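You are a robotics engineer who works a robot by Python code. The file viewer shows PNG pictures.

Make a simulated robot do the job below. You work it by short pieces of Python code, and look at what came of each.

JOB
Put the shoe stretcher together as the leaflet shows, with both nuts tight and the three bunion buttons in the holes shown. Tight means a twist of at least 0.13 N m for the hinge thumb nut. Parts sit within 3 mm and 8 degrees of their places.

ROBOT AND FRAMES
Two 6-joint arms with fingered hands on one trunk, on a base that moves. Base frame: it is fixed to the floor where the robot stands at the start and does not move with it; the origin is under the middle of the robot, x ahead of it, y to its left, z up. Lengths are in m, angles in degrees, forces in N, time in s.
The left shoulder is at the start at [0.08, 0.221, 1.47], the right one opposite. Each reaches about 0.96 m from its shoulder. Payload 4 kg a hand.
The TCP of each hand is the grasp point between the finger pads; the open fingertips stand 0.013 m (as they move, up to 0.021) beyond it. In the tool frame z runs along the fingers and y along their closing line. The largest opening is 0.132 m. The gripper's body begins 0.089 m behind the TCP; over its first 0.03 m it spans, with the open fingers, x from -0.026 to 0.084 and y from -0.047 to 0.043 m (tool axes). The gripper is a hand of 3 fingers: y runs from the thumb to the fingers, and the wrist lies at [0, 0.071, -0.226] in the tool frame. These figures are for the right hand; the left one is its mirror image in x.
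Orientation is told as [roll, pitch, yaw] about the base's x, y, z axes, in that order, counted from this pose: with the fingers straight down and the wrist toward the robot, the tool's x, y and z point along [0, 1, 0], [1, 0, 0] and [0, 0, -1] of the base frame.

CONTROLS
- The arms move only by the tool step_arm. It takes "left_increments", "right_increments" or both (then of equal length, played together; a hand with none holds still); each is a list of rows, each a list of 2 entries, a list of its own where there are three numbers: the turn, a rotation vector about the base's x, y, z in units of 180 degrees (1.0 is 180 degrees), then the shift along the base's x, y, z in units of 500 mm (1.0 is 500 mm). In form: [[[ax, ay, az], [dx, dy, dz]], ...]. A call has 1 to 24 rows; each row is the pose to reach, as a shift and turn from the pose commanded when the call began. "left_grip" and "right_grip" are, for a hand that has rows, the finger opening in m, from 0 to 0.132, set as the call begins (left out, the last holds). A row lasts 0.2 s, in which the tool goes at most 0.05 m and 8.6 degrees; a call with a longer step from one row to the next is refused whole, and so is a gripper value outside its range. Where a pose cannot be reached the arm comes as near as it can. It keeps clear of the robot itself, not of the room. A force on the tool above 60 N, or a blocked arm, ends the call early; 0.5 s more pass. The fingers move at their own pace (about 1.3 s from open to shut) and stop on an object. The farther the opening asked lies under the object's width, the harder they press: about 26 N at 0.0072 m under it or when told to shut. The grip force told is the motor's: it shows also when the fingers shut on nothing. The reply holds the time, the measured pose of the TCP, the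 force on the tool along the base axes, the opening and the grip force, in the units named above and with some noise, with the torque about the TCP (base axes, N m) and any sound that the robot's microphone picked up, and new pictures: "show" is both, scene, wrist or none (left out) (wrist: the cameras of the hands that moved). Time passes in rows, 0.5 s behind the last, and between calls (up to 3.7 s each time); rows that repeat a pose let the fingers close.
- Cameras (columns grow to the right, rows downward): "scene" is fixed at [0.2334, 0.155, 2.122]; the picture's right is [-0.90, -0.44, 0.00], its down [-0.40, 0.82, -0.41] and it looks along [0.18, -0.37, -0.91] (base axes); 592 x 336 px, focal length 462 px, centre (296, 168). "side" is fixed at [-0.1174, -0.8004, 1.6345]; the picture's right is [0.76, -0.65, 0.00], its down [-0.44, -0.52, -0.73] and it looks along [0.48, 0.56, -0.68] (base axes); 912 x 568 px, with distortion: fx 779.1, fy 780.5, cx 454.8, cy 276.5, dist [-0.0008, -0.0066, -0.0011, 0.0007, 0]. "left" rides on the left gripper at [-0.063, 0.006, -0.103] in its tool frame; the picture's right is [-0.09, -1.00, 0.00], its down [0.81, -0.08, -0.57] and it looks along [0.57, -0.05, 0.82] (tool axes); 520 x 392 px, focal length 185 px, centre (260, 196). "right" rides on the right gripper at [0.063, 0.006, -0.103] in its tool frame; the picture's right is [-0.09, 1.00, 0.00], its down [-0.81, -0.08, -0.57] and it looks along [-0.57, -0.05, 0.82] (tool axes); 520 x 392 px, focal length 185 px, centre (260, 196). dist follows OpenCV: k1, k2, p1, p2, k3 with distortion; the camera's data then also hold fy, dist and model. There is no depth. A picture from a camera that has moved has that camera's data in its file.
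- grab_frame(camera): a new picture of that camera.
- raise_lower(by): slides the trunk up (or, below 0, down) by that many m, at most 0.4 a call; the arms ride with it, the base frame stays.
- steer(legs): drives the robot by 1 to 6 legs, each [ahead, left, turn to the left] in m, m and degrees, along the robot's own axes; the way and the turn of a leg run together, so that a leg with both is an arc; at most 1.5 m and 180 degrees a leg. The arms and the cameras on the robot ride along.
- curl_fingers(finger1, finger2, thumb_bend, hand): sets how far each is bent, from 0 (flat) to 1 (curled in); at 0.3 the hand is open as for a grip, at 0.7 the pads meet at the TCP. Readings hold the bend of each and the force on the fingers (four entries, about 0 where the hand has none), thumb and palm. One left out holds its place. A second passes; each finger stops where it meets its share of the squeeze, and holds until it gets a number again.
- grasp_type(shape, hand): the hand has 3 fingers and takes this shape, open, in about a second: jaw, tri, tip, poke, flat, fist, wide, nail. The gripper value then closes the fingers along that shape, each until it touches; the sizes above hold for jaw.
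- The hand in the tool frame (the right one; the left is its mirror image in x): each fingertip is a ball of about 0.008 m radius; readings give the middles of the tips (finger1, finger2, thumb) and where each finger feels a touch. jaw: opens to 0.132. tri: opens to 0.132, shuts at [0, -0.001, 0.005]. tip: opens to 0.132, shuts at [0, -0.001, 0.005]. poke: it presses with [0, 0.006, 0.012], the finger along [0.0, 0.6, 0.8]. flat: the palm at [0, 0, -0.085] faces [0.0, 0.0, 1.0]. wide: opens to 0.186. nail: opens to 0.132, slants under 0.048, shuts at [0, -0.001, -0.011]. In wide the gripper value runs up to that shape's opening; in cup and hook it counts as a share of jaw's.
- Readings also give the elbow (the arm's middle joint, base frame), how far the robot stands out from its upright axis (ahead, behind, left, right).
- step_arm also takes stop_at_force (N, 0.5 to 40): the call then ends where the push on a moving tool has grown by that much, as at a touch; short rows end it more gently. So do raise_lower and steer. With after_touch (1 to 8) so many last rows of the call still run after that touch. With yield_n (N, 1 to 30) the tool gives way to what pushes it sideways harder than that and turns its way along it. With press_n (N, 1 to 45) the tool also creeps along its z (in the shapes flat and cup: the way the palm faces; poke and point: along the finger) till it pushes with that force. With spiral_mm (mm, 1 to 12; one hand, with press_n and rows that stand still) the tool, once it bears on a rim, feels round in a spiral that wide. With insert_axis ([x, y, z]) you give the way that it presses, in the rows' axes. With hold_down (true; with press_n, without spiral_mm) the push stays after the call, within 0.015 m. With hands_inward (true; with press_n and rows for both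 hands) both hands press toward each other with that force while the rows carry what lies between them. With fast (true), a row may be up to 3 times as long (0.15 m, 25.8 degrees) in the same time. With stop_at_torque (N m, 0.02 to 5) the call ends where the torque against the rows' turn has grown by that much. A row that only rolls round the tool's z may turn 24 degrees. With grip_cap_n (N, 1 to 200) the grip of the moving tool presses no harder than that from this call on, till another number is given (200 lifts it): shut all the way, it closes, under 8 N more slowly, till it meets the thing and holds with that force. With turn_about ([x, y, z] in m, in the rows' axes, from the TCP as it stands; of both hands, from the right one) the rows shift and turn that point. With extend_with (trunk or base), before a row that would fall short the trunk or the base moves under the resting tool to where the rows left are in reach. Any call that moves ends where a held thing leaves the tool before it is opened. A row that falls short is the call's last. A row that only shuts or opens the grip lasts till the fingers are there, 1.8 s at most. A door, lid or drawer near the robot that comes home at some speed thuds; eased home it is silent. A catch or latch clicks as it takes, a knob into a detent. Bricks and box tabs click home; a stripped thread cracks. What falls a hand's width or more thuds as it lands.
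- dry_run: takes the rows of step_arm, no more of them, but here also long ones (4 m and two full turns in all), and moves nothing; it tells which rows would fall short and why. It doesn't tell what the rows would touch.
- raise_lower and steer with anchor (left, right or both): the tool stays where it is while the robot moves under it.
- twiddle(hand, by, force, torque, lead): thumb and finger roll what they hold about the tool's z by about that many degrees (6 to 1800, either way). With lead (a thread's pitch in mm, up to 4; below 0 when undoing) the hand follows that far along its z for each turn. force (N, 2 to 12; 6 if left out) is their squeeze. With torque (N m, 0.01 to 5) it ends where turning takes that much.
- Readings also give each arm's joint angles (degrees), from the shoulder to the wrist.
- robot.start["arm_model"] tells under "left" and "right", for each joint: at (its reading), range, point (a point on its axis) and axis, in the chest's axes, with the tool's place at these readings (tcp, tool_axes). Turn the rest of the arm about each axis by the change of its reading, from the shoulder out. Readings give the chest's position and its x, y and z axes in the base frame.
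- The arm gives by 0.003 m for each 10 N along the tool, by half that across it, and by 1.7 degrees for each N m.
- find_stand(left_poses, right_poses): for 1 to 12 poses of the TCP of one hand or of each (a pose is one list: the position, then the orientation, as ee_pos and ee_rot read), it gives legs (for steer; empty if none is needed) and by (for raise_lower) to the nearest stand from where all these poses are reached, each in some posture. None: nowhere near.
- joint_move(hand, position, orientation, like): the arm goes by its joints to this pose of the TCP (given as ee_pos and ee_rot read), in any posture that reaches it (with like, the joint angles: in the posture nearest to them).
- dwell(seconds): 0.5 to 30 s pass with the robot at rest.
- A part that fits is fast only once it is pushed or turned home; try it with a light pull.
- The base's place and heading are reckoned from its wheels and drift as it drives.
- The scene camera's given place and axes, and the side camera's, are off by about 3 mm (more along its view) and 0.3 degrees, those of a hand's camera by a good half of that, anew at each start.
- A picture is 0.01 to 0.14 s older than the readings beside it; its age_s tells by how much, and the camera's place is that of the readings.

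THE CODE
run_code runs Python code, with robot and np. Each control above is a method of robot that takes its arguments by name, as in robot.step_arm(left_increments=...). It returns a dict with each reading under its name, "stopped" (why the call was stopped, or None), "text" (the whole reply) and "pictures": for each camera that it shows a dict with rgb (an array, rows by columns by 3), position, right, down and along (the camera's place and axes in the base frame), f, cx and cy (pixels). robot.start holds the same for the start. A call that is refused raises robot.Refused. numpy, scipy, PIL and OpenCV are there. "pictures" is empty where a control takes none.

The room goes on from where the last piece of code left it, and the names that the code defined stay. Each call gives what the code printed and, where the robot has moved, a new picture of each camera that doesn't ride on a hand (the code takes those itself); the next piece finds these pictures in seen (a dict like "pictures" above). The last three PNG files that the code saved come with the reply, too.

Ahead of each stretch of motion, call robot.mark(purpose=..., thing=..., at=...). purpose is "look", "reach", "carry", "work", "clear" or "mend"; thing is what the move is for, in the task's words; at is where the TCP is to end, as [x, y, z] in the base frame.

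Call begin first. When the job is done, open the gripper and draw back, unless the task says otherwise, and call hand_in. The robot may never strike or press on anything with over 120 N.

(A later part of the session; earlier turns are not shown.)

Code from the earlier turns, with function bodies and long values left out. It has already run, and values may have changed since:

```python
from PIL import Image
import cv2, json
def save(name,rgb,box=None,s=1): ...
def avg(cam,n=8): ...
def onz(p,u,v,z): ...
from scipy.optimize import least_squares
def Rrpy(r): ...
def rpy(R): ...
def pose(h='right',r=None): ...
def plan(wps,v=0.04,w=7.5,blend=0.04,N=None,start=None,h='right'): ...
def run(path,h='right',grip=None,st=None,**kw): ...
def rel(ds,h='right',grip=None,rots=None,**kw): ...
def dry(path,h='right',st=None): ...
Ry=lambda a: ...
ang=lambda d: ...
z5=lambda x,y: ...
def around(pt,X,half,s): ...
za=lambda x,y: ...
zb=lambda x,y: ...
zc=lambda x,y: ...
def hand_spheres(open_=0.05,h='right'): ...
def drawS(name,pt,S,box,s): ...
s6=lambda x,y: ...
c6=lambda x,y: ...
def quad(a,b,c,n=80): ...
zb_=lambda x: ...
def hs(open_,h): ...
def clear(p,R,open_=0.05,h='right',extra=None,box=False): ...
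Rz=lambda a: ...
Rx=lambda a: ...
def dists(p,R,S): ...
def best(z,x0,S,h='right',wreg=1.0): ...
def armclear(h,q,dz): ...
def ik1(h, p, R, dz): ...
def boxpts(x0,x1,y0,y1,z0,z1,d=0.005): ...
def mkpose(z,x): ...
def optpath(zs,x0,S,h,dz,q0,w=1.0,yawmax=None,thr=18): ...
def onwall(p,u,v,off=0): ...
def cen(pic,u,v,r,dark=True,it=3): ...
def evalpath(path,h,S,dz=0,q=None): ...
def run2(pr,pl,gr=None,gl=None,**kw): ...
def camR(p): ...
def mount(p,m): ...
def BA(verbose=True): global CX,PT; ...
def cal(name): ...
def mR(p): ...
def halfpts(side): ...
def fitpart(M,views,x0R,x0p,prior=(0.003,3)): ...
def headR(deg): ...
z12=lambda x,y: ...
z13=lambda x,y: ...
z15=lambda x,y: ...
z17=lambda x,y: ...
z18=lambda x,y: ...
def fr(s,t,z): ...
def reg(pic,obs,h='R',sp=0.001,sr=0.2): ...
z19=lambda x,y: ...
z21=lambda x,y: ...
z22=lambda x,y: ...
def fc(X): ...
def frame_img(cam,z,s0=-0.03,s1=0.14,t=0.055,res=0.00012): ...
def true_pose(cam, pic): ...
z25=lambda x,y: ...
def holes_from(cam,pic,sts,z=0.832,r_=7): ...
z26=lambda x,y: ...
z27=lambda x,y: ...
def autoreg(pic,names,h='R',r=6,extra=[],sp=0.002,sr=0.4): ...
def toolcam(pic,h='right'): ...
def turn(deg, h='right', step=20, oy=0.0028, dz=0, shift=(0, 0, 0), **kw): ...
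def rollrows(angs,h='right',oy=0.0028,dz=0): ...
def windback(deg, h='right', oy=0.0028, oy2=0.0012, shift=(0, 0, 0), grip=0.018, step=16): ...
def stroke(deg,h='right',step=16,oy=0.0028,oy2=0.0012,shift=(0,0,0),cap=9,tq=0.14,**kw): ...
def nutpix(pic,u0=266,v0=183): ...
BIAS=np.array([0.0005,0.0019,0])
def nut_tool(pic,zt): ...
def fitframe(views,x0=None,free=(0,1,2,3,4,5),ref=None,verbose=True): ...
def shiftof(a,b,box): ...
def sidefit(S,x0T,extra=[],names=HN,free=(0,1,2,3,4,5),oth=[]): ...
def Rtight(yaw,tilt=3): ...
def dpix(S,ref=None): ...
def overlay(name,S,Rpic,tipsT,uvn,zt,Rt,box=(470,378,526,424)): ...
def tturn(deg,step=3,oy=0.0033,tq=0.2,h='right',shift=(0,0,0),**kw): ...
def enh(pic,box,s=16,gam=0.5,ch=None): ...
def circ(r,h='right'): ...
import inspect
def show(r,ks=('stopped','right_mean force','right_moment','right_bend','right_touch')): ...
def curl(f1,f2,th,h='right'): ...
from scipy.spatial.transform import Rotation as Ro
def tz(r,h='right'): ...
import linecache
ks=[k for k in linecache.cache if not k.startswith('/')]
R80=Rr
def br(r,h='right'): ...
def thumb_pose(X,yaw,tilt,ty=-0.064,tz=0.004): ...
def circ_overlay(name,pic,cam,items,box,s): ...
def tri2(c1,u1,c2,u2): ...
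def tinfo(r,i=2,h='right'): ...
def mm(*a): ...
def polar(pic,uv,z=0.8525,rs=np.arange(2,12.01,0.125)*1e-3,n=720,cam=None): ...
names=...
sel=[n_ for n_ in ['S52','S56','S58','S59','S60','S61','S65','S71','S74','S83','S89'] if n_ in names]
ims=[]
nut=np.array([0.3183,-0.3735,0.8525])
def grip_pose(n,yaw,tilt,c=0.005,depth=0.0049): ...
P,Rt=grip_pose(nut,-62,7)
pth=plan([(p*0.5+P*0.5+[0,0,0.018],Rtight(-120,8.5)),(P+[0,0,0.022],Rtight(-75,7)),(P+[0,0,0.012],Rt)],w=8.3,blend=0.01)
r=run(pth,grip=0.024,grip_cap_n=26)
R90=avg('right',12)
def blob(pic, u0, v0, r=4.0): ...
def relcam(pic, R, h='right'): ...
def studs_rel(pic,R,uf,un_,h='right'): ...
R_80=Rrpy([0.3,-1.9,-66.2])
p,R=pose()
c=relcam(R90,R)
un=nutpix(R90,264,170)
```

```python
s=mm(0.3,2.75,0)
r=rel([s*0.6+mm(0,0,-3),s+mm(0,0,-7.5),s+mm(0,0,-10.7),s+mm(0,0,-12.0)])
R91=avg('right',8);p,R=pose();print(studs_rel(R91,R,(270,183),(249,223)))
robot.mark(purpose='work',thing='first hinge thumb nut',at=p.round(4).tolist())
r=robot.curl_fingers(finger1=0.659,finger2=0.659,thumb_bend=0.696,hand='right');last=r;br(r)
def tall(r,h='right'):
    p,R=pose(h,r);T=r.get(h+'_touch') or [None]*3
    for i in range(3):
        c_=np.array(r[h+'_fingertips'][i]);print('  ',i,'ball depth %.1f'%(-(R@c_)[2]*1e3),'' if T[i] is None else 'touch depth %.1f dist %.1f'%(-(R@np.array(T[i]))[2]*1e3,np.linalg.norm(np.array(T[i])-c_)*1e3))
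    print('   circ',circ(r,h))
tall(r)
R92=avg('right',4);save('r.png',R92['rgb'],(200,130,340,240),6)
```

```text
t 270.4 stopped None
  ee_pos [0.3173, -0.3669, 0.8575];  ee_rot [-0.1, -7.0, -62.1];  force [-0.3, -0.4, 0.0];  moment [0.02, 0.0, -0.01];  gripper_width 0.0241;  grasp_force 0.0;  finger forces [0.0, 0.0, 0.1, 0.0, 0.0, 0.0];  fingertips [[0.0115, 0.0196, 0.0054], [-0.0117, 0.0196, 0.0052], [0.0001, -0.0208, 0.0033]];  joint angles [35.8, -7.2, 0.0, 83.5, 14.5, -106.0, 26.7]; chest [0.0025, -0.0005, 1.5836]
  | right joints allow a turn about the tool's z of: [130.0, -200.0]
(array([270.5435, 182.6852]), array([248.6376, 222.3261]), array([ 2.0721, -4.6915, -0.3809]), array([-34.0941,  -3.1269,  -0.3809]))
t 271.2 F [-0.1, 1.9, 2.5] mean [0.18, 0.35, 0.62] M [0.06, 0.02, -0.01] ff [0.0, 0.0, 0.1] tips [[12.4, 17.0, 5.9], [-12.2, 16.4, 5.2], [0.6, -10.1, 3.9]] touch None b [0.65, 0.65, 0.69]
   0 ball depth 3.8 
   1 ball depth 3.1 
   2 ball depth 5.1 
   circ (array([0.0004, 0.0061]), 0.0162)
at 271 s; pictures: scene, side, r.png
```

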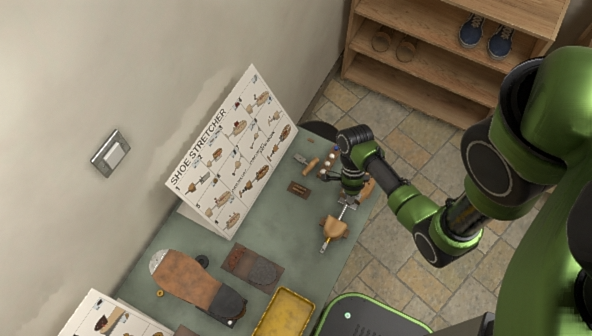

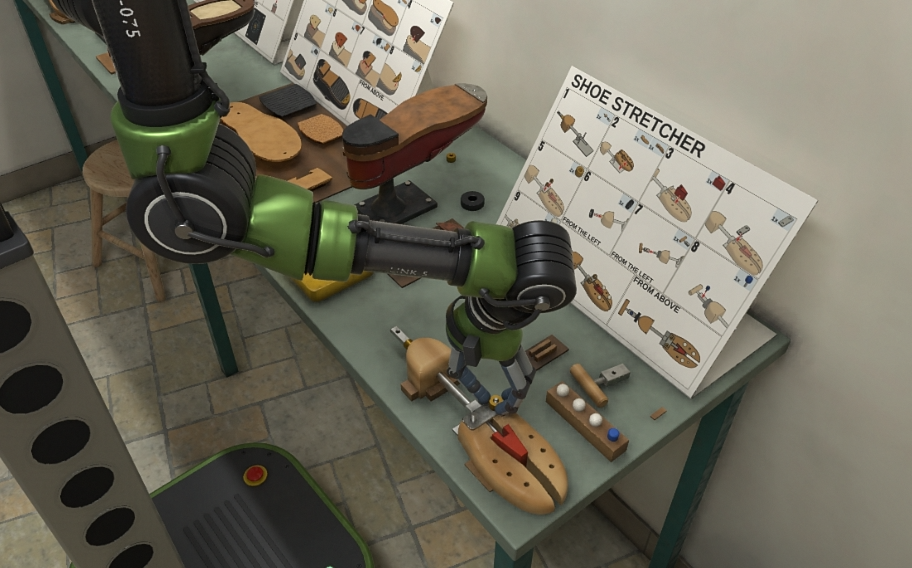

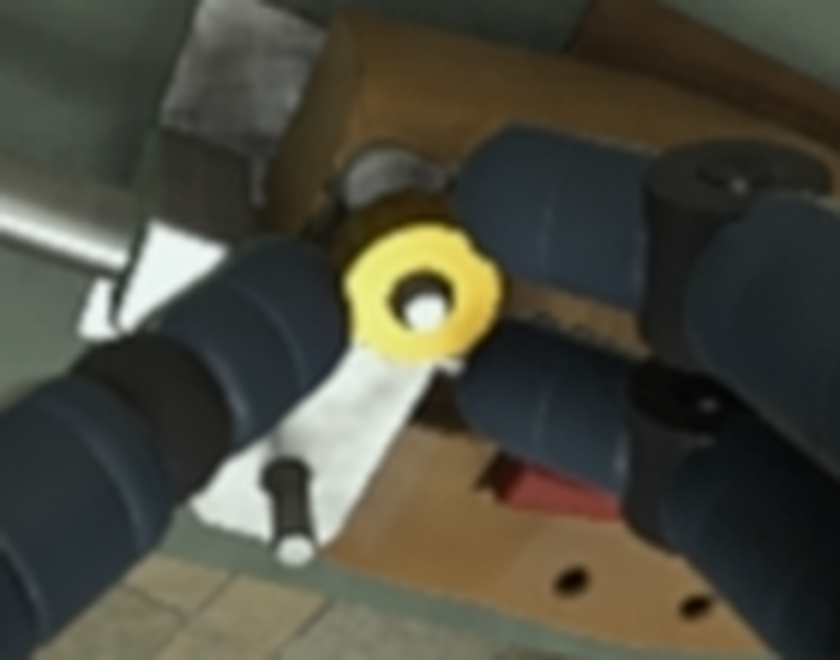

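```python
def cu(f1=None,f2=None,th=None,h='right'):
    global last
    a={k:v for k,v in(('finger1',f1),('finger2',f2),('thumb_bend',th)) if v is not None}
    r=robot.curl_fingers(hand=h,**a);last=r;br(r,h);tall(r,h);return r
r=cu(0.675,0.678,0.706)
R92=avg('right',4);save('r.png',R92['rgb'],(200,130,340,240),6)
```

```text
t 273.2 F [0.2, 0.6, 0.1] mean [-0.07, 1.03, 2.48] M [-0.02, -0.01, 0.01] ff [0.0, 0.0, 0.1] tips [[11.8, 12.8, 4.2], [-11.6, 14.2, 4.6], [0.4, -9.2, 4.0]] touch None b [0.67, 0.67, 0.7]
   0 ball depth 2.6 
   1 ball depth 2.8 
   2 ball depth 5.1 
   circ (array([-0.0004,  0.0052]), 0.0144)
at 273 s; pictures: scene, side, r.png
```

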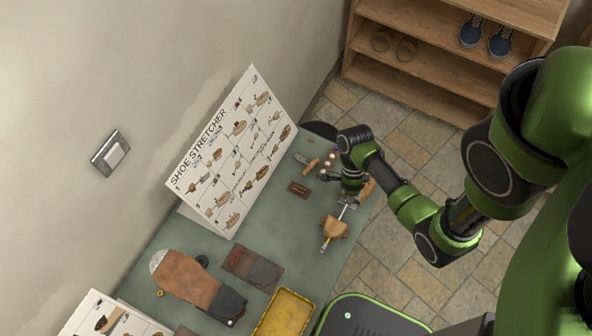

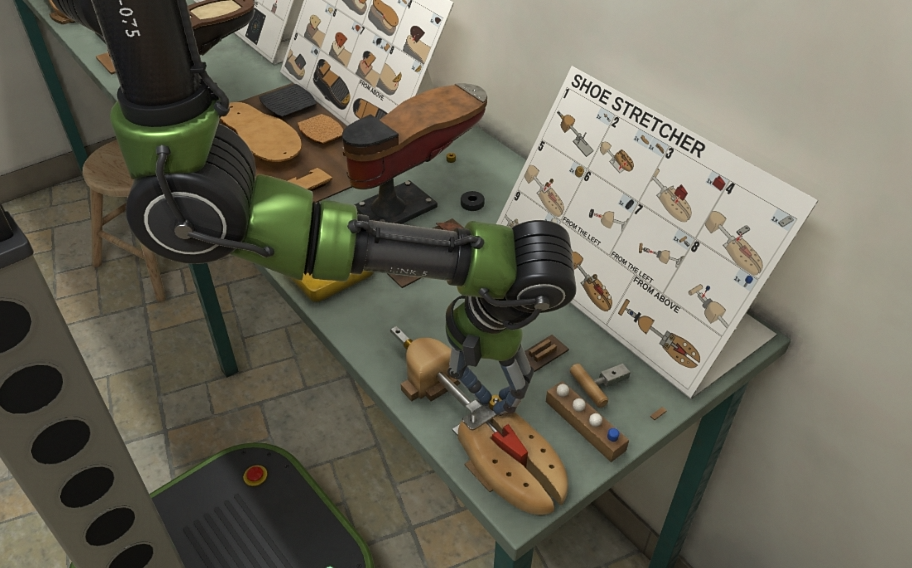

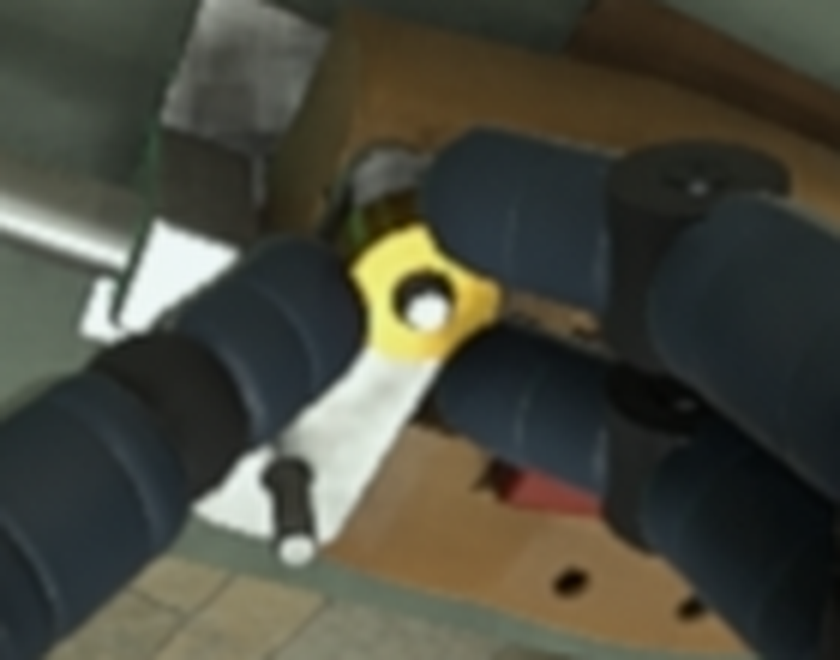

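```python
ims=[]
for i in range(4):
    r=robot.dwell(seconds=0.5);last=r;br(r)
    g=avg('right',3);ims.append(cv2.resize(g['rgb'][150:215,238:303].astype(np.uint8),None,fx=7,fy=7,interpolation=cv2.INTER_CUBIC))
Image.fromarray(np.vstack([np.hstack(ims[:2]),np.hstack(ims[2:])])).save('c.png')
print(r['text'])
```

```text
t 273.7 F [0.0, 1.6, 0.9] mean [0.11, 1.68, 4.92] M [-0.06, 0.03, 0.0] ff [0.0, 0.0, 0.0] tips [[11.8, 12.8, 4.2], [-11.6, 14.2, 4.6], [-0.1, -10.2, 4.5]] touch None b [0.67, 0.67, 0.7]
t 274.2 F [0.3, -0.7, 0.7] mean [-0.14, 2.28, 4.52] M [-0.02, 0.02, -0.03] ff [0.0, 0.1, 0.6] tips [[11.8, 12.8, 4.2], [-11.6, 14.2, 4.6], [0.5, -8.7, 4.3]] touch [None, None, [-0.0036, -0.0093, 0.0146]] b [0.67, 0.67, 0.7]
t 274.8 F [-0.2, 1.4, 1.5] mean [-0.19, 2.06, 4.67] M [-0.07, 0.04, -0.01] ff [0.0, 0.1, 0.4] tips [[11.8, 12.8, 4.2], [-11.6, 14.2, 4.6], [0.5, -8.7, 4.3]] touch [None, None, [-0.0036, -0.009, 0.0127]] b [0.67, 0.67, 0.7]
t 275.3 F [0.0, 0.9, 0.6] mean [0.41, 2.07, 4.91] M [0.0, 0.02, 0.04] ff [0.0, 0.1, 0.3] tips [[11.8, 12.8, 4.2], [-11.6, 14.2, 4.6], [0.5, -8.7, 4.3]] touch [None, None, [-0.0042, -0.0094, 0.0126]] b [0.67, 0.67, 0.7]
time: 275.3
left_ee_pos: [0.528, 0.3483, 1.2127]
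left_ee_rot: [21.8, -2.2, -85.4]
left_force: [-0.1, 1.1, -0.7]
left_mean force: [-0.08, 0.0, 0.2]
left_moment: [-0.01, -0.01, 0.0]
left_gripper_width: 0.0389
left_grasp_force: 0.1
left_shape: jaw
left_bend: [0.58, 0.58, 0.58]
left_finger forces: [0.0, 0.0, 0.1, 0.0, 0.0, 0.0]
left_fingertips: [[-0.0124, 0.027, 0.0047], [0.0118, 0.0269, 0.0049], [0.0, -0.0292, 0.0042]]
left_joint angles: [8.8, 9.0, 0.0, 124.1, -37.9, -105.1, -105.2]
left_elbow: [0.1748, 0.2351, 1.2164]
right_ee_pos: [0.3157, -0.3663, 0.8577]
right_ee_rot: [0.0, -7.1, -62.0]
right_force: [0.0, 0.9, 0.6]
right_mean force: [0.41, 2.07, 4.91]
right_moment: [0.0, 0.02, 0.04]
right_gripper_width: 0.0102
right_grasp_force: 1.0
right_shape: fingers
right_bend: [0.67, 0.67, 0.7]
right_finger forces: [0.0, 0.1, 0.1, 0.0, 0.3, 0.0]
right_fingertips: [[0.0118, 0.0128, 0.0042], [-0.0116, 0.0142, 0.0046], [0.0005, -0.0087, 0.0043]]
right_touch: [-, -, [-0.0042, -0.0094, 0.0126]]
right_joint angles: [35.7, -7.2, 0.0, 83.7, 14.5, -106.1, 26.7]
right_elbow: [0.0724, -0.2145, 1.2087]
trunk travel left (down, up): [-0.837, 0.003]
robot x, y, heading: [0.0001, 0.0015, -0.0]
stands out: [0.554, 0.29, 0.416, 0.469]
chest position: [0.0019, 0.0007, 1.5841]
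chest axes: [[1.0, 0.0, -0.0015], [0.0, 1.0, -0.0003], [0.0015, 0.0003, 1.0]]
at 275 s; pictures: scene, side, c.png
```

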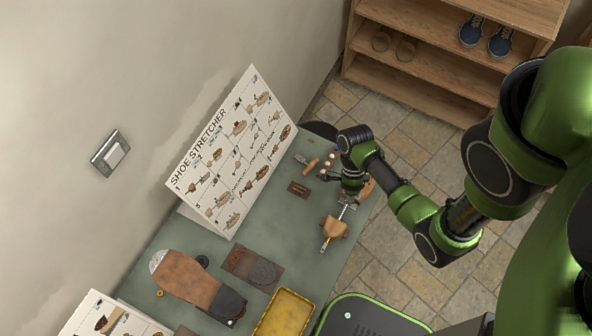

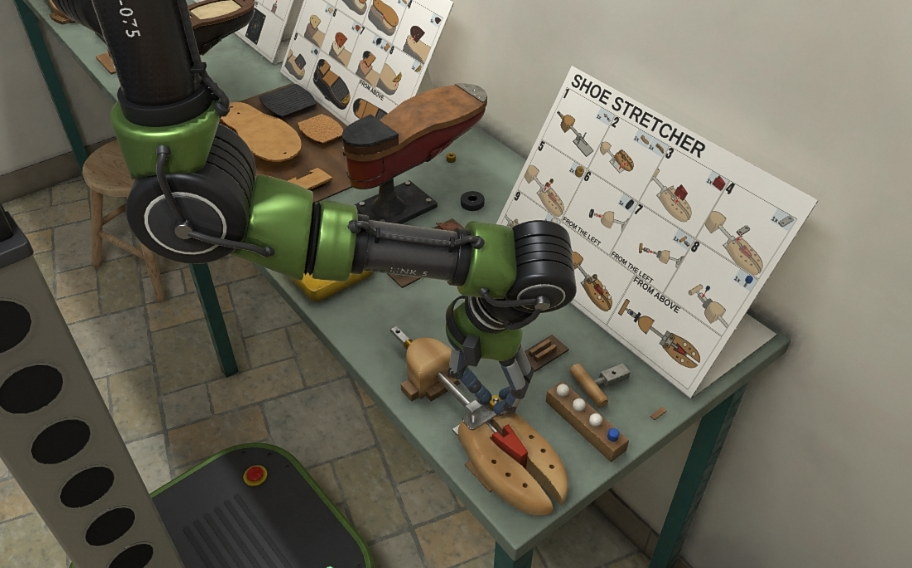

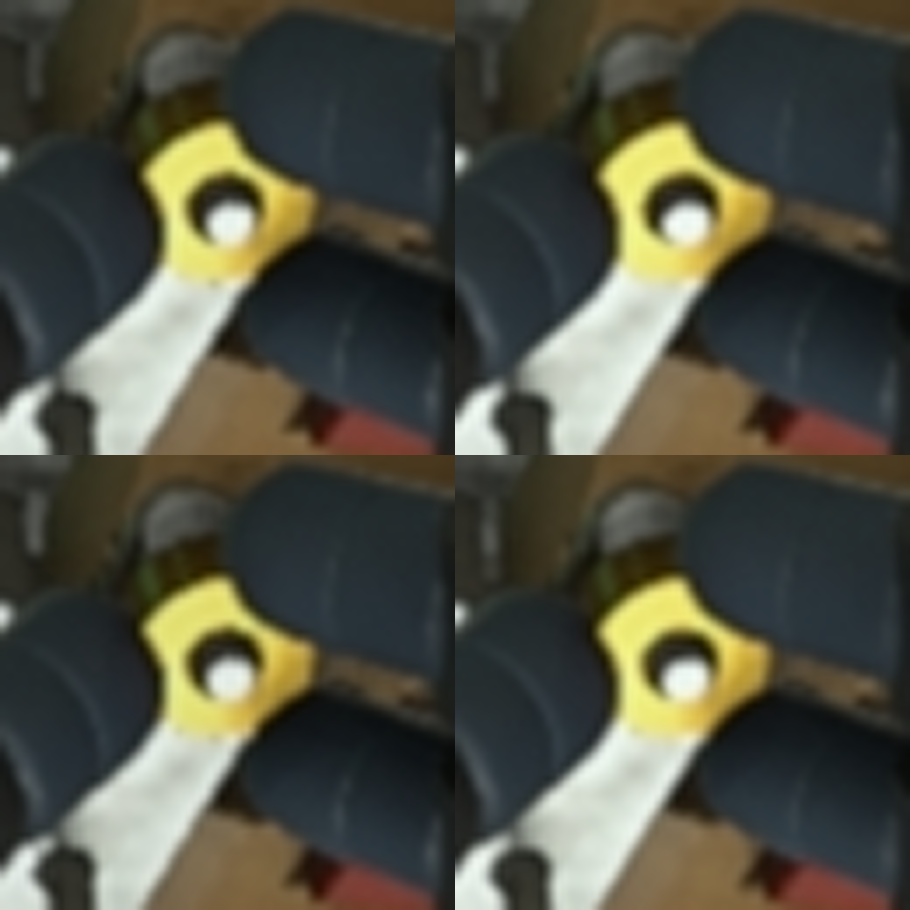

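```python
p,R=pose()
dv=np.degrees(Ro.from_matrix(Rtight(-62,3.0)@Rtight(-62,7.0).T).as_rotvec())
r=rel([[0,0,0]]*4,rots=[dv*0.5,dv,dv,dv],turn_about=(R@np.array([0,0.0135,0.0045])).tolist());br(r);tall(r)
R93=avg('right',4);save('r.png',R93['rgb'],(200,130,340,240),6)
```

```text
t 277.0 stopped None
  ee_pos [0.317, -0.3671, 0.8573];  ee_rot [-0.1, -2.9, -61.9];  force [0.3, 0.5, -0.6];  moment [0.04, 0.02, -0.01];  gripper_width 0.0102;  grasp_force 0.5;  finger forces [0.0, 0.2, 0.1, 0.0, 0.3, 0.1];  fingertips [[0.0118, 0.0128, 0.0042], [-0.0117, 0.0128, 0.0051], [0.0005, -0.0087, 0.0043]];  joint angles [37.1, -4.6, 0.0, 80.5, 15.7, -109.5, 25.8]; chest [0.0028, -0.0004, 1.5836]
  | left_mean force: [0.2, 0.12, 0.13]
  | right_mean force: [0.07, 0.69, 0.56]
  | right_touch: [-, -, [-0.0004, -0.0038, 0.0052]]
  | right joints allow a turn about the tool's z of: [140.0, -210.0]
t 277.0 F [0.3, 0.5, -0.6] mean [0.07, 0.69, 0.56] M [0.04, 0.02, -0.01] ff [0.0, 0.2, 0.3] tips [[11.8, 12.8, 4.2], [-11.7, 12.8, 5.1], [0.5, -8.7, 4.3]] touch [None, None, [-0.0004, -0.0038, 0.0052]] b [0.67, 0.67, 0.69]
   0 ball depth 3.6 
   1 ball depth 4.4 
   2 ball depth 4.7 touch depth 5.4 dist 5.1
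   circ (array([0.    , 0.0053]), 0.014)
at 277 s; pictures: scene, side, r.png
```

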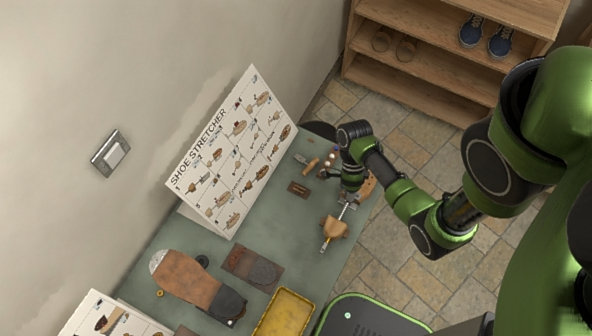

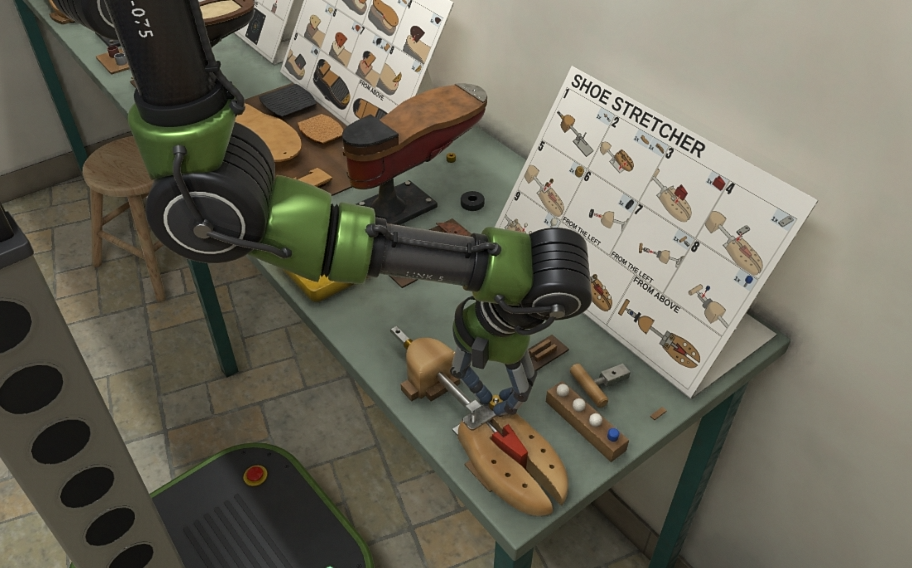

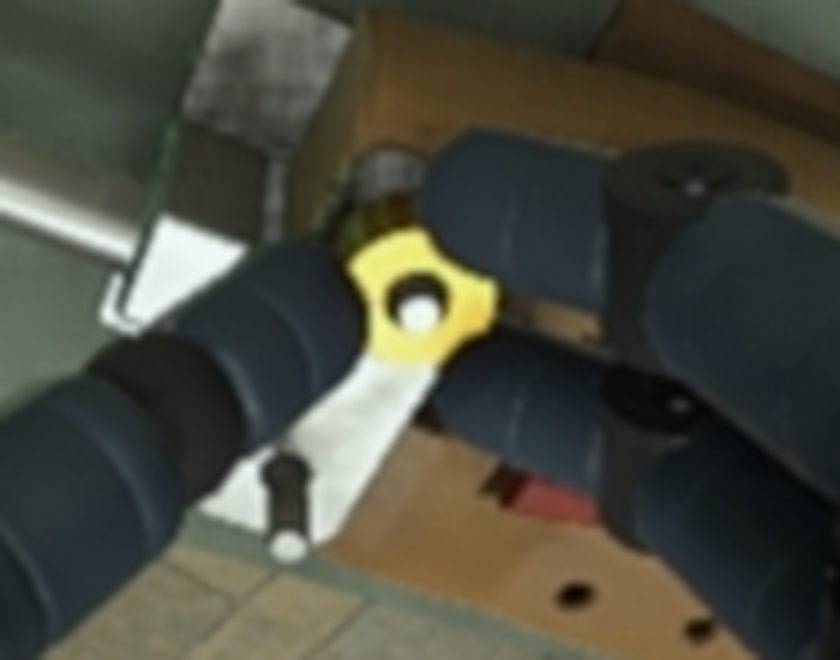

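```python
r=cu(0.645,0.645,0.675)
r=rel([mm(0,0,0.8)])
r=cu(0.672,0.676,0.700)
R93=avg('right',4);save('r.png',R93['rgb'],(200,130,340,240),6)
```

```text
t 277.8 F [0.6, -0.6, -0.5] mean [-0.15, -0.25, 0.17] M [-0.02, 0.02, -0.04] ff [0.1, 0.0, 0.0] tips [[12.2, 18.2, 5.2], [-11.7, 18.3, 4.5], [0.4, -13.8, 3.5]] touch None b [0.64, 0.64, 0.67]
   0 ball depth 4.3 
   1 ball depth 3.6 
   2 ball depth 4.2 
   circ (array([0.0002, 0.0045]), 0.0183)
t 278.2 stopped None
  ee_pos [0.3169, -0.367, 0.8581];  ee_rot [-0.1, -2.9, -61.9];  force [-0.5, 1.2, 0.2];  moment [-0.01, 0.01, -0.01];  gripper_width 0.0189;  grasp_force 0.2;  finger forces [0.0, 0.0, 0.0, 0.1, 0.1, 0.0];  fingertips [[0.0122, 0.0182, 0.0052], [-0.0117, 0.0183, 0.0045], [0.0004, -0.0138, 0.0035]];  joint angles [37.1, -4.7, 0.0, 80.7, 15.7, -109.6, 25.8]; chest [0.0028, -0.0003, 1.5836]
  | right joints allow a turn about the tool's z of: [140.0, -210.0]
t 279.6 F [0.9, 0.1, 3.7] mean [0.43, 0.48, 1.67] M [0.01, -0.01, 0.03] ff [5.3, 5.2, 9.0] tips [[12.3, 11.2, 5.0], [-12.6, 13.4, 6.3], [0.2, -8.8, 3.9]] touch [[0.0071, 0.0088, 0.0084], [-0.0077, 0.0088, 0.0074], [-0.0013, -0.0035, 0.0081]] b [0.68, 0.66, 0.69]
   0 ball depth 4.4 touch depth 7.9 dist 6.7
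   1 ball depth 5.6 touch depth 6.9 dist 6.8
   2 ball depth 4.4 touch depth 8.3 dist 6.9
   circ (array([-0.0008,  0.0054]), 0.0143)
at 280 s; pictures: scene, side, r.png
```

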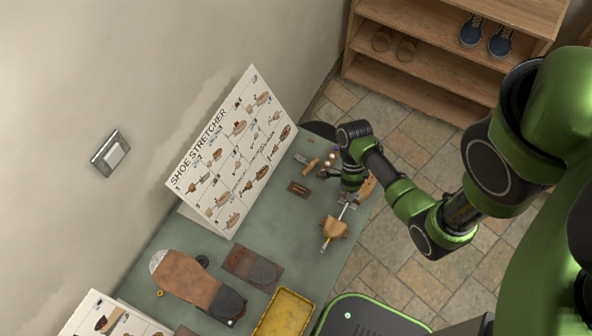

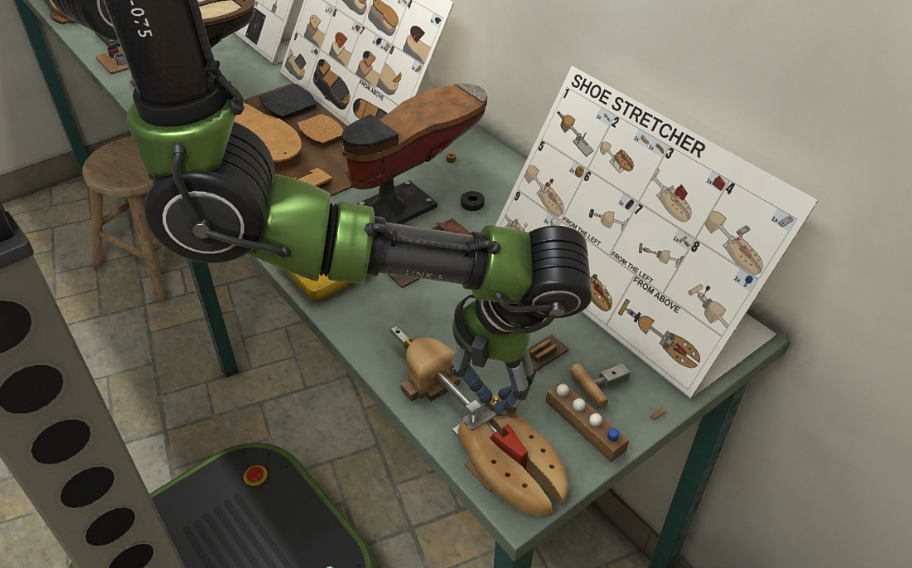

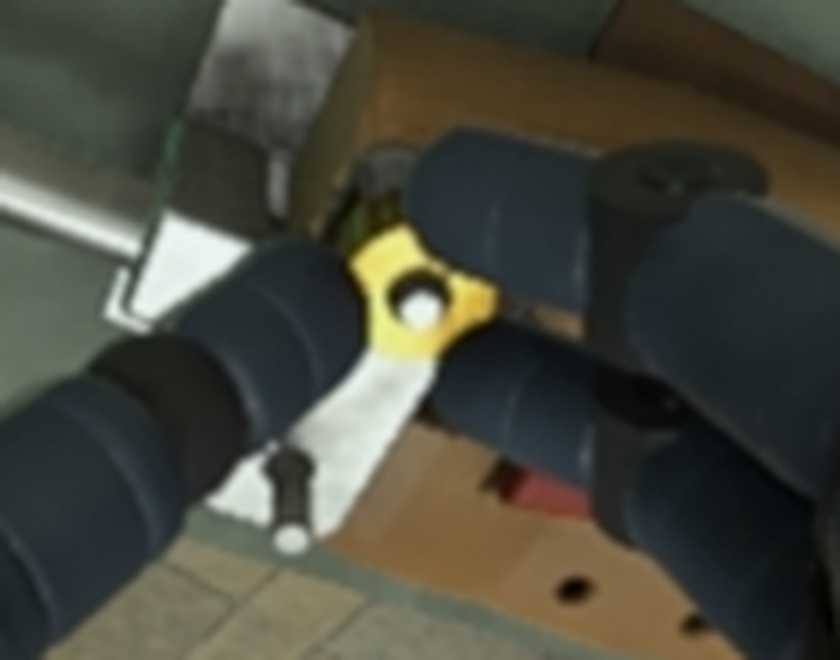

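```python
r=rel([mm(0,0,-1.6)]);br(r);tall(r)
r=cu(None,0.694,0.712)
R93=avg('right',4);save('r.png',R93['rgb'],(200,130,340,240),6)
```

```text
t 280.4 stopped None
  ee_pos [0.3177, -0.3654, 0.8596];  ee_rot [0.0, -3.0, -62.0];  force [-0.3, -1.0, 1.8];  moment [0.0, -0.04, 0.0];  gripper_width 0.0128;  grasp_force 1.3;  finger forces [0.4, 1.6, 0.0, 0.1, 0.4, 0.0];  fingertips [[0.012, 0.0154, 0.0057], [-0.0116, 0.0131, 0.0056], [-0.0001, -0.0106, 0.005]];  joint angles [36.9, -4.8, 0.0, 81.2, 15.8, -109.9, 26.0]; chest [0.002, 0.0007, 1.584]
  | right_touch: [[0.0054, 0.0125, 0.0099], [-0.0082, 0.0095, 0.0088], [-0.0005, -0.0025, 0.0092]]
  | right joints allow a turn about the tool's z of: [140.0, -210.0]
t 280.4 F [-0.3, -1.0, 1.8] mean None M [0.0, -0.04, 0.0] ff [0.4, 1.6, 0.4] tips [[12.0, 15.4, 5.7], [-11.6, 13.1, 5.6], [-0.1, -10.6, 5.0]] touch [[0.0054, 0.0125, 0.0099], [-0.0082, 0.0095, 0.0088], [-0.0005, -0.0025, 0.0092]] b [0.66, 0.67, 0.7]
   0 ball depth 4.9 touch depth 9.2 dist 8.3
   1 ball depth 4.9 touch depth 8.3 dist 5.9
   2 ball depth 5.5 touch depth 9.3 dist 9.1
   circ (array([0.0011, 0.0046]), 0.0153)
t 281.8 F [-2.5, 1.8, 6.2] mean [-1.44, -0.49, 4.13] M [-0.01, 0.03, 0.01] ff [3.1, 0.0, 9.9] tips [[12.0, 15.4, 5.7], [-11.7, 12.4, 5.4], [-0.1, -2.5, 1.4]] touch [[0.007, 0.0143, 0.0132], None, [-0.0003, -0.0011, 0.0068]] b [0.65, 0.67, 0.73]
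   0 ball depth 5.0 touch depth 12.5 dist 9.1
   1 ball depth 4.7 
   2 ball depth 1.5 touch depth 6.8 dist 5.6
   circ (array([0.0006, 0.01  ]), 0.0126)
at 282 s; pictures: scene, side, r.png
```

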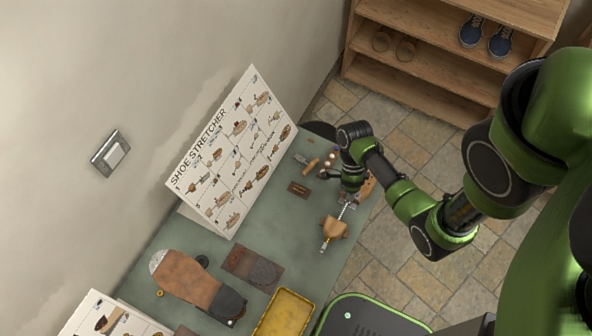

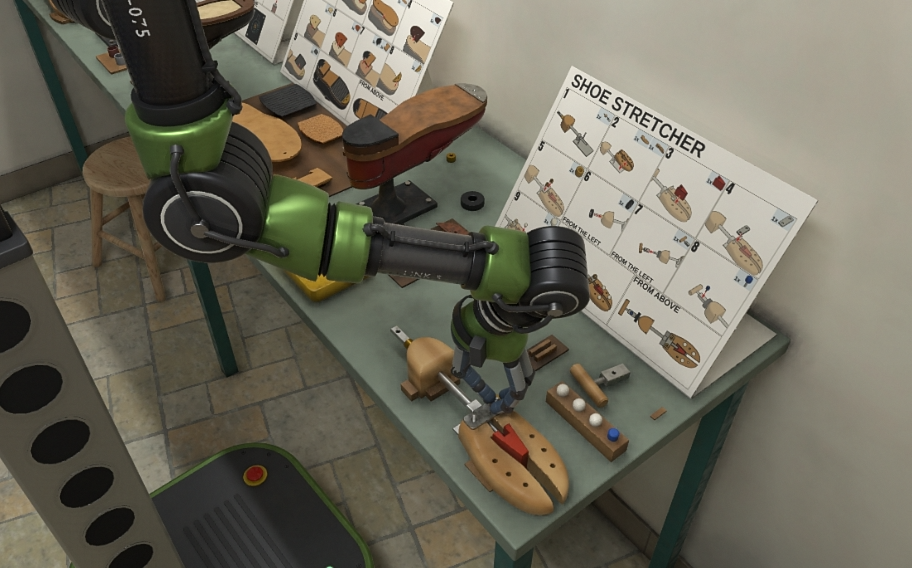

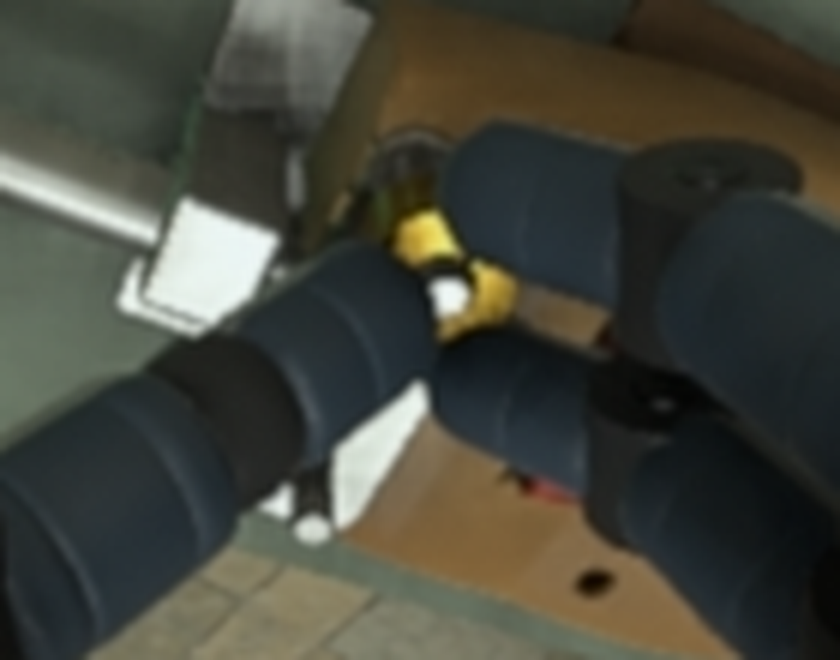

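```python
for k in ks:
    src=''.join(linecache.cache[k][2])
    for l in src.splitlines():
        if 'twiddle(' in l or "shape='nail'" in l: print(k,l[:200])
r=rel([mm(0,0,0)]*2,grip=0.024,grip_cap_n=200);br(r);print(r['right_shape'])
R94=avg('right',10);S94=avg('side',8)
save('r.png',R94['rgb'],(130,90,420,290),3.5)
save('s.png',S94['rgb'],(385,315,590,525),4.5)
```

```text
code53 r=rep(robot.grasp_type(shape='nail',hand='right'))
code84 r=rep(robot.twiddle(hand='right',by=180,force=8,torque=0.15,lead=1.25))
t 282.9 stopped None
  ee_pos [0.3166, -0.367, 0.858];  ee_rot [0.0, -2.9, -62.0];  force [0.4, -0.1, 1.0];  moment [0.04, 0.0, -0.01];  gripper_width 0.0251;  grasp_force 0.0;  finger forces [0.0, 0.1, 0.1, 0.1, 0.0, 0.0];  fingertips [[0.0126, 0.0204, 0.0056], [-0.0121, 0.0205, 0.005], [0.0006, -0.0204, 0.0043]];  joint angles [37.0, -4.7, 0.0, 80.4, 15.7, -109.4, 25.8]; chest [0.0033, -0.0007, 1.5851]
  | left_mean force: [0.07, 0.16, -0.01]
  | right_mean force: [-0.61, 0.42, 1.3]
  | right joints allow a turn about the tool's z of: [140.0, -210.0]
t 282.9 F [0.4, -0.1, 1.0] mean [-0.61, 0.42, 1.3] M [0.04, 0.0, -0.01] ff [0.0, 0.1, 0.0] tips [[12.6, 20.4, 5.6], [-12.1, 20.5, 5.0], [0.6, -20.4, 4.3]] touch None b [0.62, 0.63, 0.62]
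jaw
at 283 s; pictures: scene, side, r.png, s.png
```

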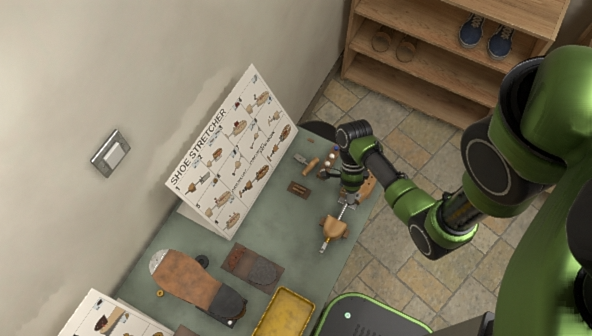

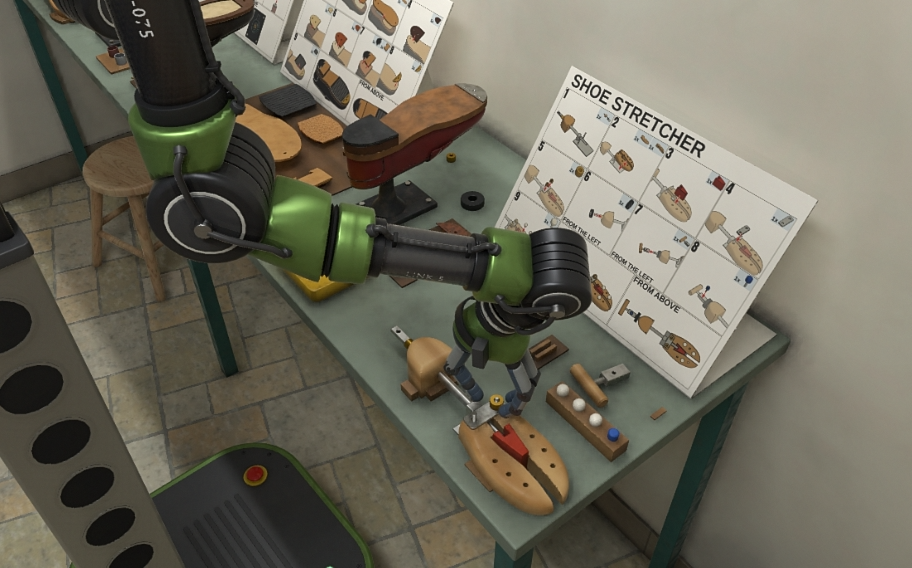

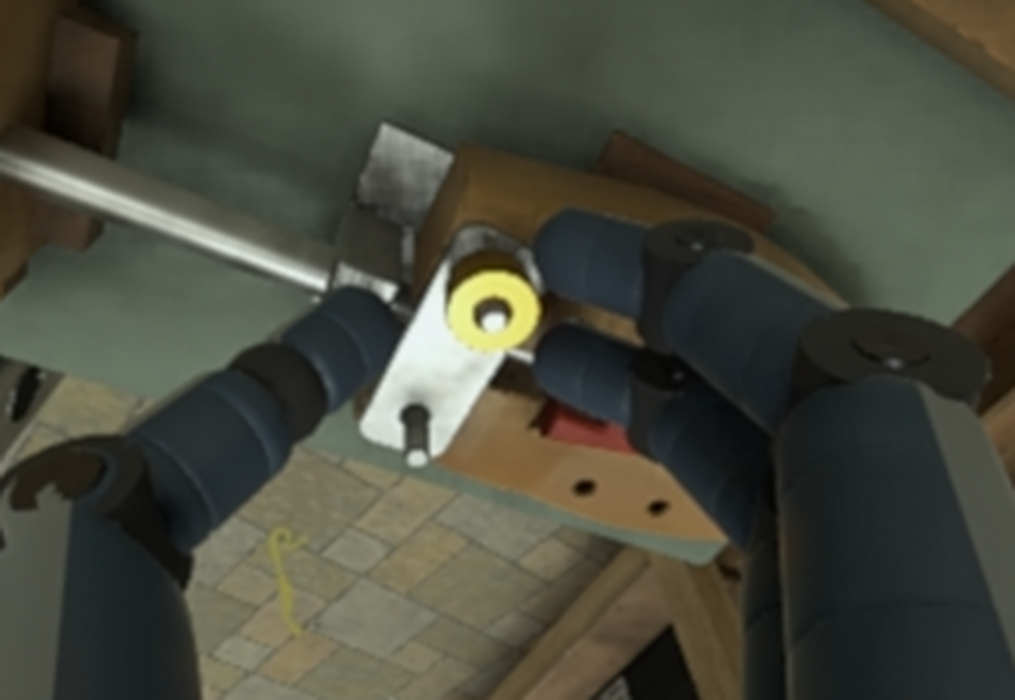

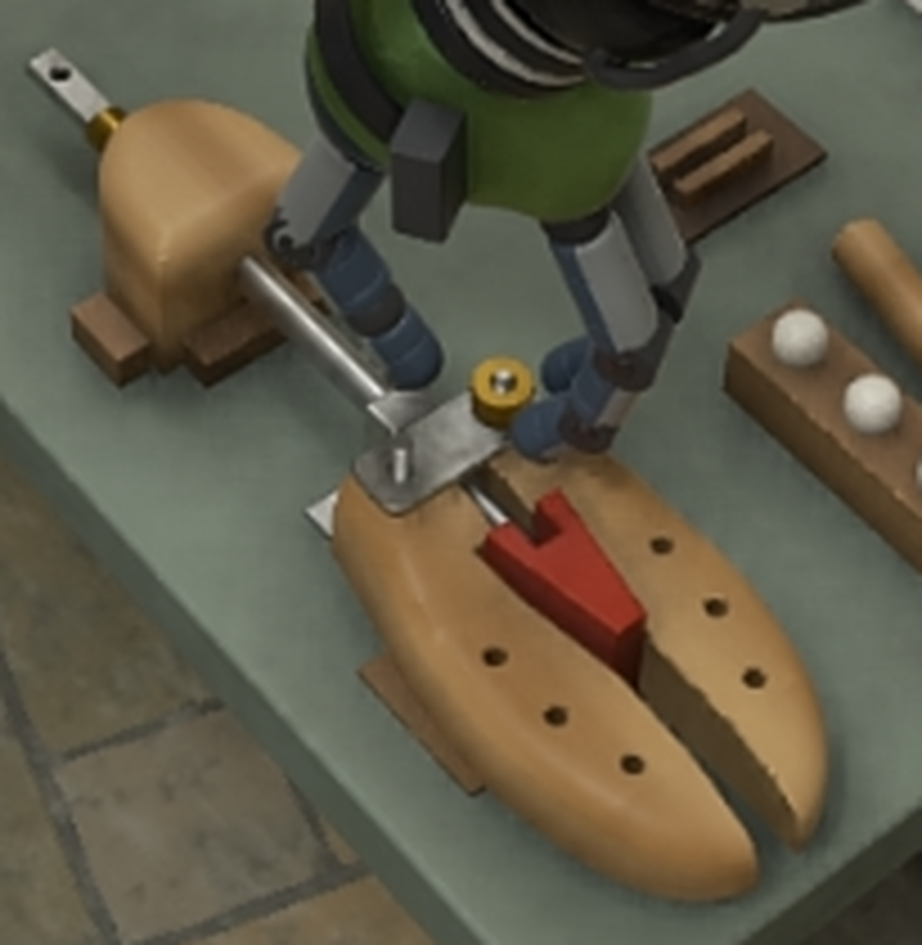

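```python
def nut_h(pic,uf,un_,h='right'):
    p,R=pose(h);a,b,F,Nn=studs_rel(pic,R,uf,un_,h)
    xh=R[:,0].copy();xh[2]=0;xh/=np.linalg.norm(xh);yh=R[:,1].copy();yh[2]=0;yh/=np.linalg.norm(yh)
    print('px',a.round(1),b.round(1),'far stud x %.1f y %.1f depth %.1f | near stud x %.1f y %.1f'%(F@xh+1.1,F@yh,-F[2],Nn@xh+1.1,Nn@yh))
    return F,Nn,xh,yh
F,Nn,xh,yh=nut_h(R94,(271,181.5),(249,220.5))
print(nutpix(R94,271,179))
```

```text
px [271.2 182.4] [249.3 221.1] far stud x 1.1 y 5.5 depth 0.5 | near stud x -30.2 y -12.7
[270.7025 180.1346]
at 283 s; pictures: none, as the robot has not moved
```

```python
s=1.1*xh+2.3*yh+np.array([0,0,-0.5])
# pivot: the point that is to lie on the nut's axis
piv=(3.2*yh+np.array([0,0,-4.2]))*1e-3
r=rel([s*0.6e-3,s*1e-3],rots=[[0,0,-6],[0,0,-12]],turn_about=piv.tolist())
R95=avg('right',8);F,Nn,xh,yh=nut_h(R95,(268,184),(257,224));print(nutpix(R95))
```

```text
t 283.8 stopped None
  ee_pos [0.3195, -0.3687, 0.8573];  ee_rot [-0.3, -3.0, -74.3];  force [0.2, -0.7, -0.6];  moment [0.01, 0.01, 0.0];  gripper_width 0.0245;  grasp_force 0.0;  finger forces [0.0, 0.0, 0.0, 0.1, 0.0, 0.0];  fingertips [[0.0119, 0.0195, 0.0053], [-0.0121, 0.0205, 0.005], [0.0006, -0.0204, 0.0043]];  joint angles [38.7, -5.1, 0.0, 80.7, 21.3, -106.3, 36.0]; chest [0.003, -0.0004, 1.5851]
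  | right joints allow a turn about the tool's z of: [120.0, -210.0]
px [268.3 183.8] [256.5 224.2] far stud x 0.5 y 3.6 depth 0.0 | near stud x -33.9 y -7.7
[268.0283 181.5815]
at 284 s; pictures: scene, side
```

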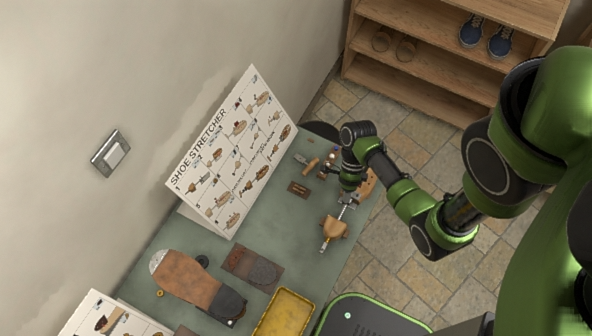

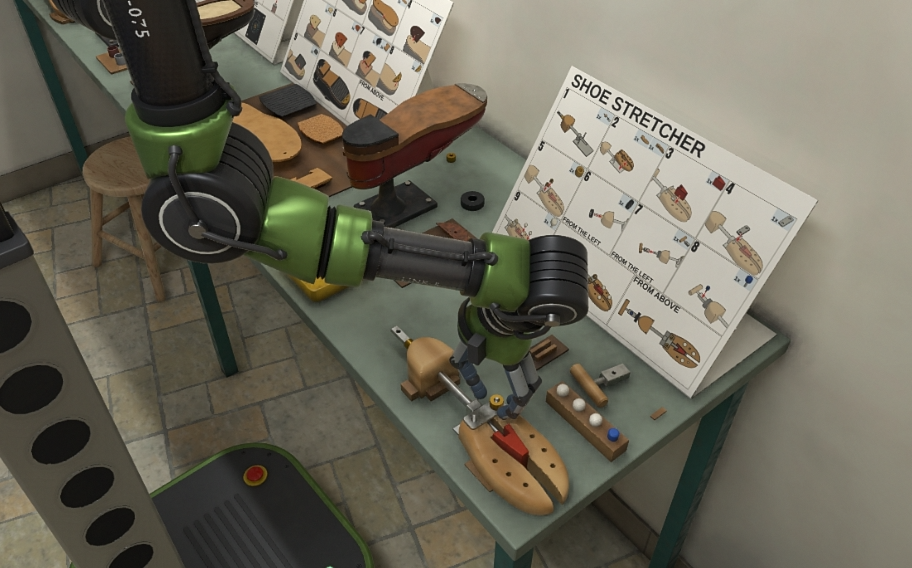

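```python
robot.mark(purpose='work',thing='first hinge thumb nut',at=[0.320,-0.369,0.857])
def padok(r,h='right',fmin=3):
    T=r.get(h+'_touch') or [None]*3;ff=[r[h+'_finger forces'][i] for i in(0,1,4)]
    return all(t is not None and np.linalg.norm(np.array(t)-c_)<0.0082 and f>fmin for t,c_,f in zip(T,np.array(r[h+'_fingertips']),ff))
r=rel([[0,0,0]]*4,grip=0.001,grip_cap_n=17);br(r);tall(r)
if padok(r):
    p,R=pose()
    a=[5,19,30]
    r=rel([[0,0,0]]*len(a),rots=[[0,0,-x] for x in a],turn_about=(R@np.array([0.0,0.0033,0.004])).tolist(),stop_at_torque=0.14,fast=True);br(r);tall(r)
R96=avg('right',3);save('r.png',R96['rgb'],(200,130,340,240),6)
```

```text
t 286.0 stopped None
  ee_pos [0.3195, -0.3691, 0.8569];  ee_rot [-0.2, -3.0, -74.3];  force [-0.8, -0.6, 0.1];  moment [0.0, 0.0, -0.05];  gripper_width 0.0079;  grasp_force 15.8;  finger forces [8.7, 7.9, 0.0, 0.0, 13.6, 0.0];  fingertips [[0.0122, 0.0126, 0.0047], [-0.0122, 0.0112, 0.0051], [0.0005, -0.0124, 0.0018]];  joint angles [38.7, -5.0, 0.0, 80.7, 21.3, -106.2, 35.9]; chest [0.0031, -0.0007, 1.5851]
  | left_mean force: [0.14, 0.0, -0.02]
  | right_mean force: [-0.27, -0.6, 0.0]
  | right_touch: [[0.0077, 0.0073, 0.0054], [-0.007, 0.0083, 0.0049], [-0.0002, -0.0065, 0.0034]]
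  | right joints allow a turn about the tool's z of: [120.0, -210.0]
t 286.0 F [-0.8, -0.6, 0.1] mean [-0.27, -0.6, 0.0] M [0.0, 0.0, -0.05] ff [8.7, 7.9, 13.6] tips [[12.2, 12.6, 4.7], [-12.2, 11.2, 5.1], [0.5, -12.4, 1.8]] touch [[0.0077, 0.0073, 0.0054], [-0.007, 0.0083, 0.0049], [-0.0002, -0.0065, 0.0034]] b [0.68, 0.68, 0.67]
   0 ball depth 4.1 touch depth 5.0 dist 7.0
   1 ball depth 4.5 touch depth 4.4 dist 6.0
   2 ball depth 2.4 touch depth 3.7 dist 6.2
   circ (array([0.0005, 0.0028]), 0.0152)
t 287.2 stopped None
  ee_pos [0.3221, -0.3675, 0.8558];  ee_rot [-0.2, -3.1, -104.1];  force [1.8, -0.3, 1.5];  moment [0.01, 0.01, 0.11];  gripper_width 0.007;  grasp_force 16.7;  finger forces [11.2, 11.6, 0.0, 0.0, 14.9, 0.0];  fingertips [[0.0123, 0.0085, 0.0044], [-0.0115, 0.0127, 0.0059], [0.0, -0.0116, 0.0033]];  joint angles [42.1, -8.3, 0.0, 83.9, 32.2, -94.4, 59.2]; chest [0.0032, -0.0005, 1.5851]
  | right_touch: [[0.0063, 0.0056, 0.0064], [-0.0073, 0.0088, 0.0061], [-0.0002, -0.0058, 0.0055]]
  | right joints allow a turn about the tool's z of: [100.0, -250.0]
t 287.2 F [1.8, -0.3, 1.5] mean None M [0.01, 0.01, 0.11] ff [11.2, 11.6, 14.9] tips [[12.3, 8.5, 4.4], [-11.5, 12.7, 5.9], [0.0, -11.6, 3.3]] touch [[0.0063, 0.0056, 0.0064], [-0.0073, 0.0088, 0.0061], [-0.0002, -0.0058, 0.0055]] b [0.7, 0.67, 0.68]
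   0 ball depth 4.0 touch depth 6.1 dist 7.0
   1 ball depth 5.2 touch depth 5.6 dist 5.7
   2 ball depth 3.9 touch depth 5.8 dist 6.2
   circ (array([-0.001 ,  0.0028]), 0.0144)
at 287 s; pictures: scene, side, r.png
```

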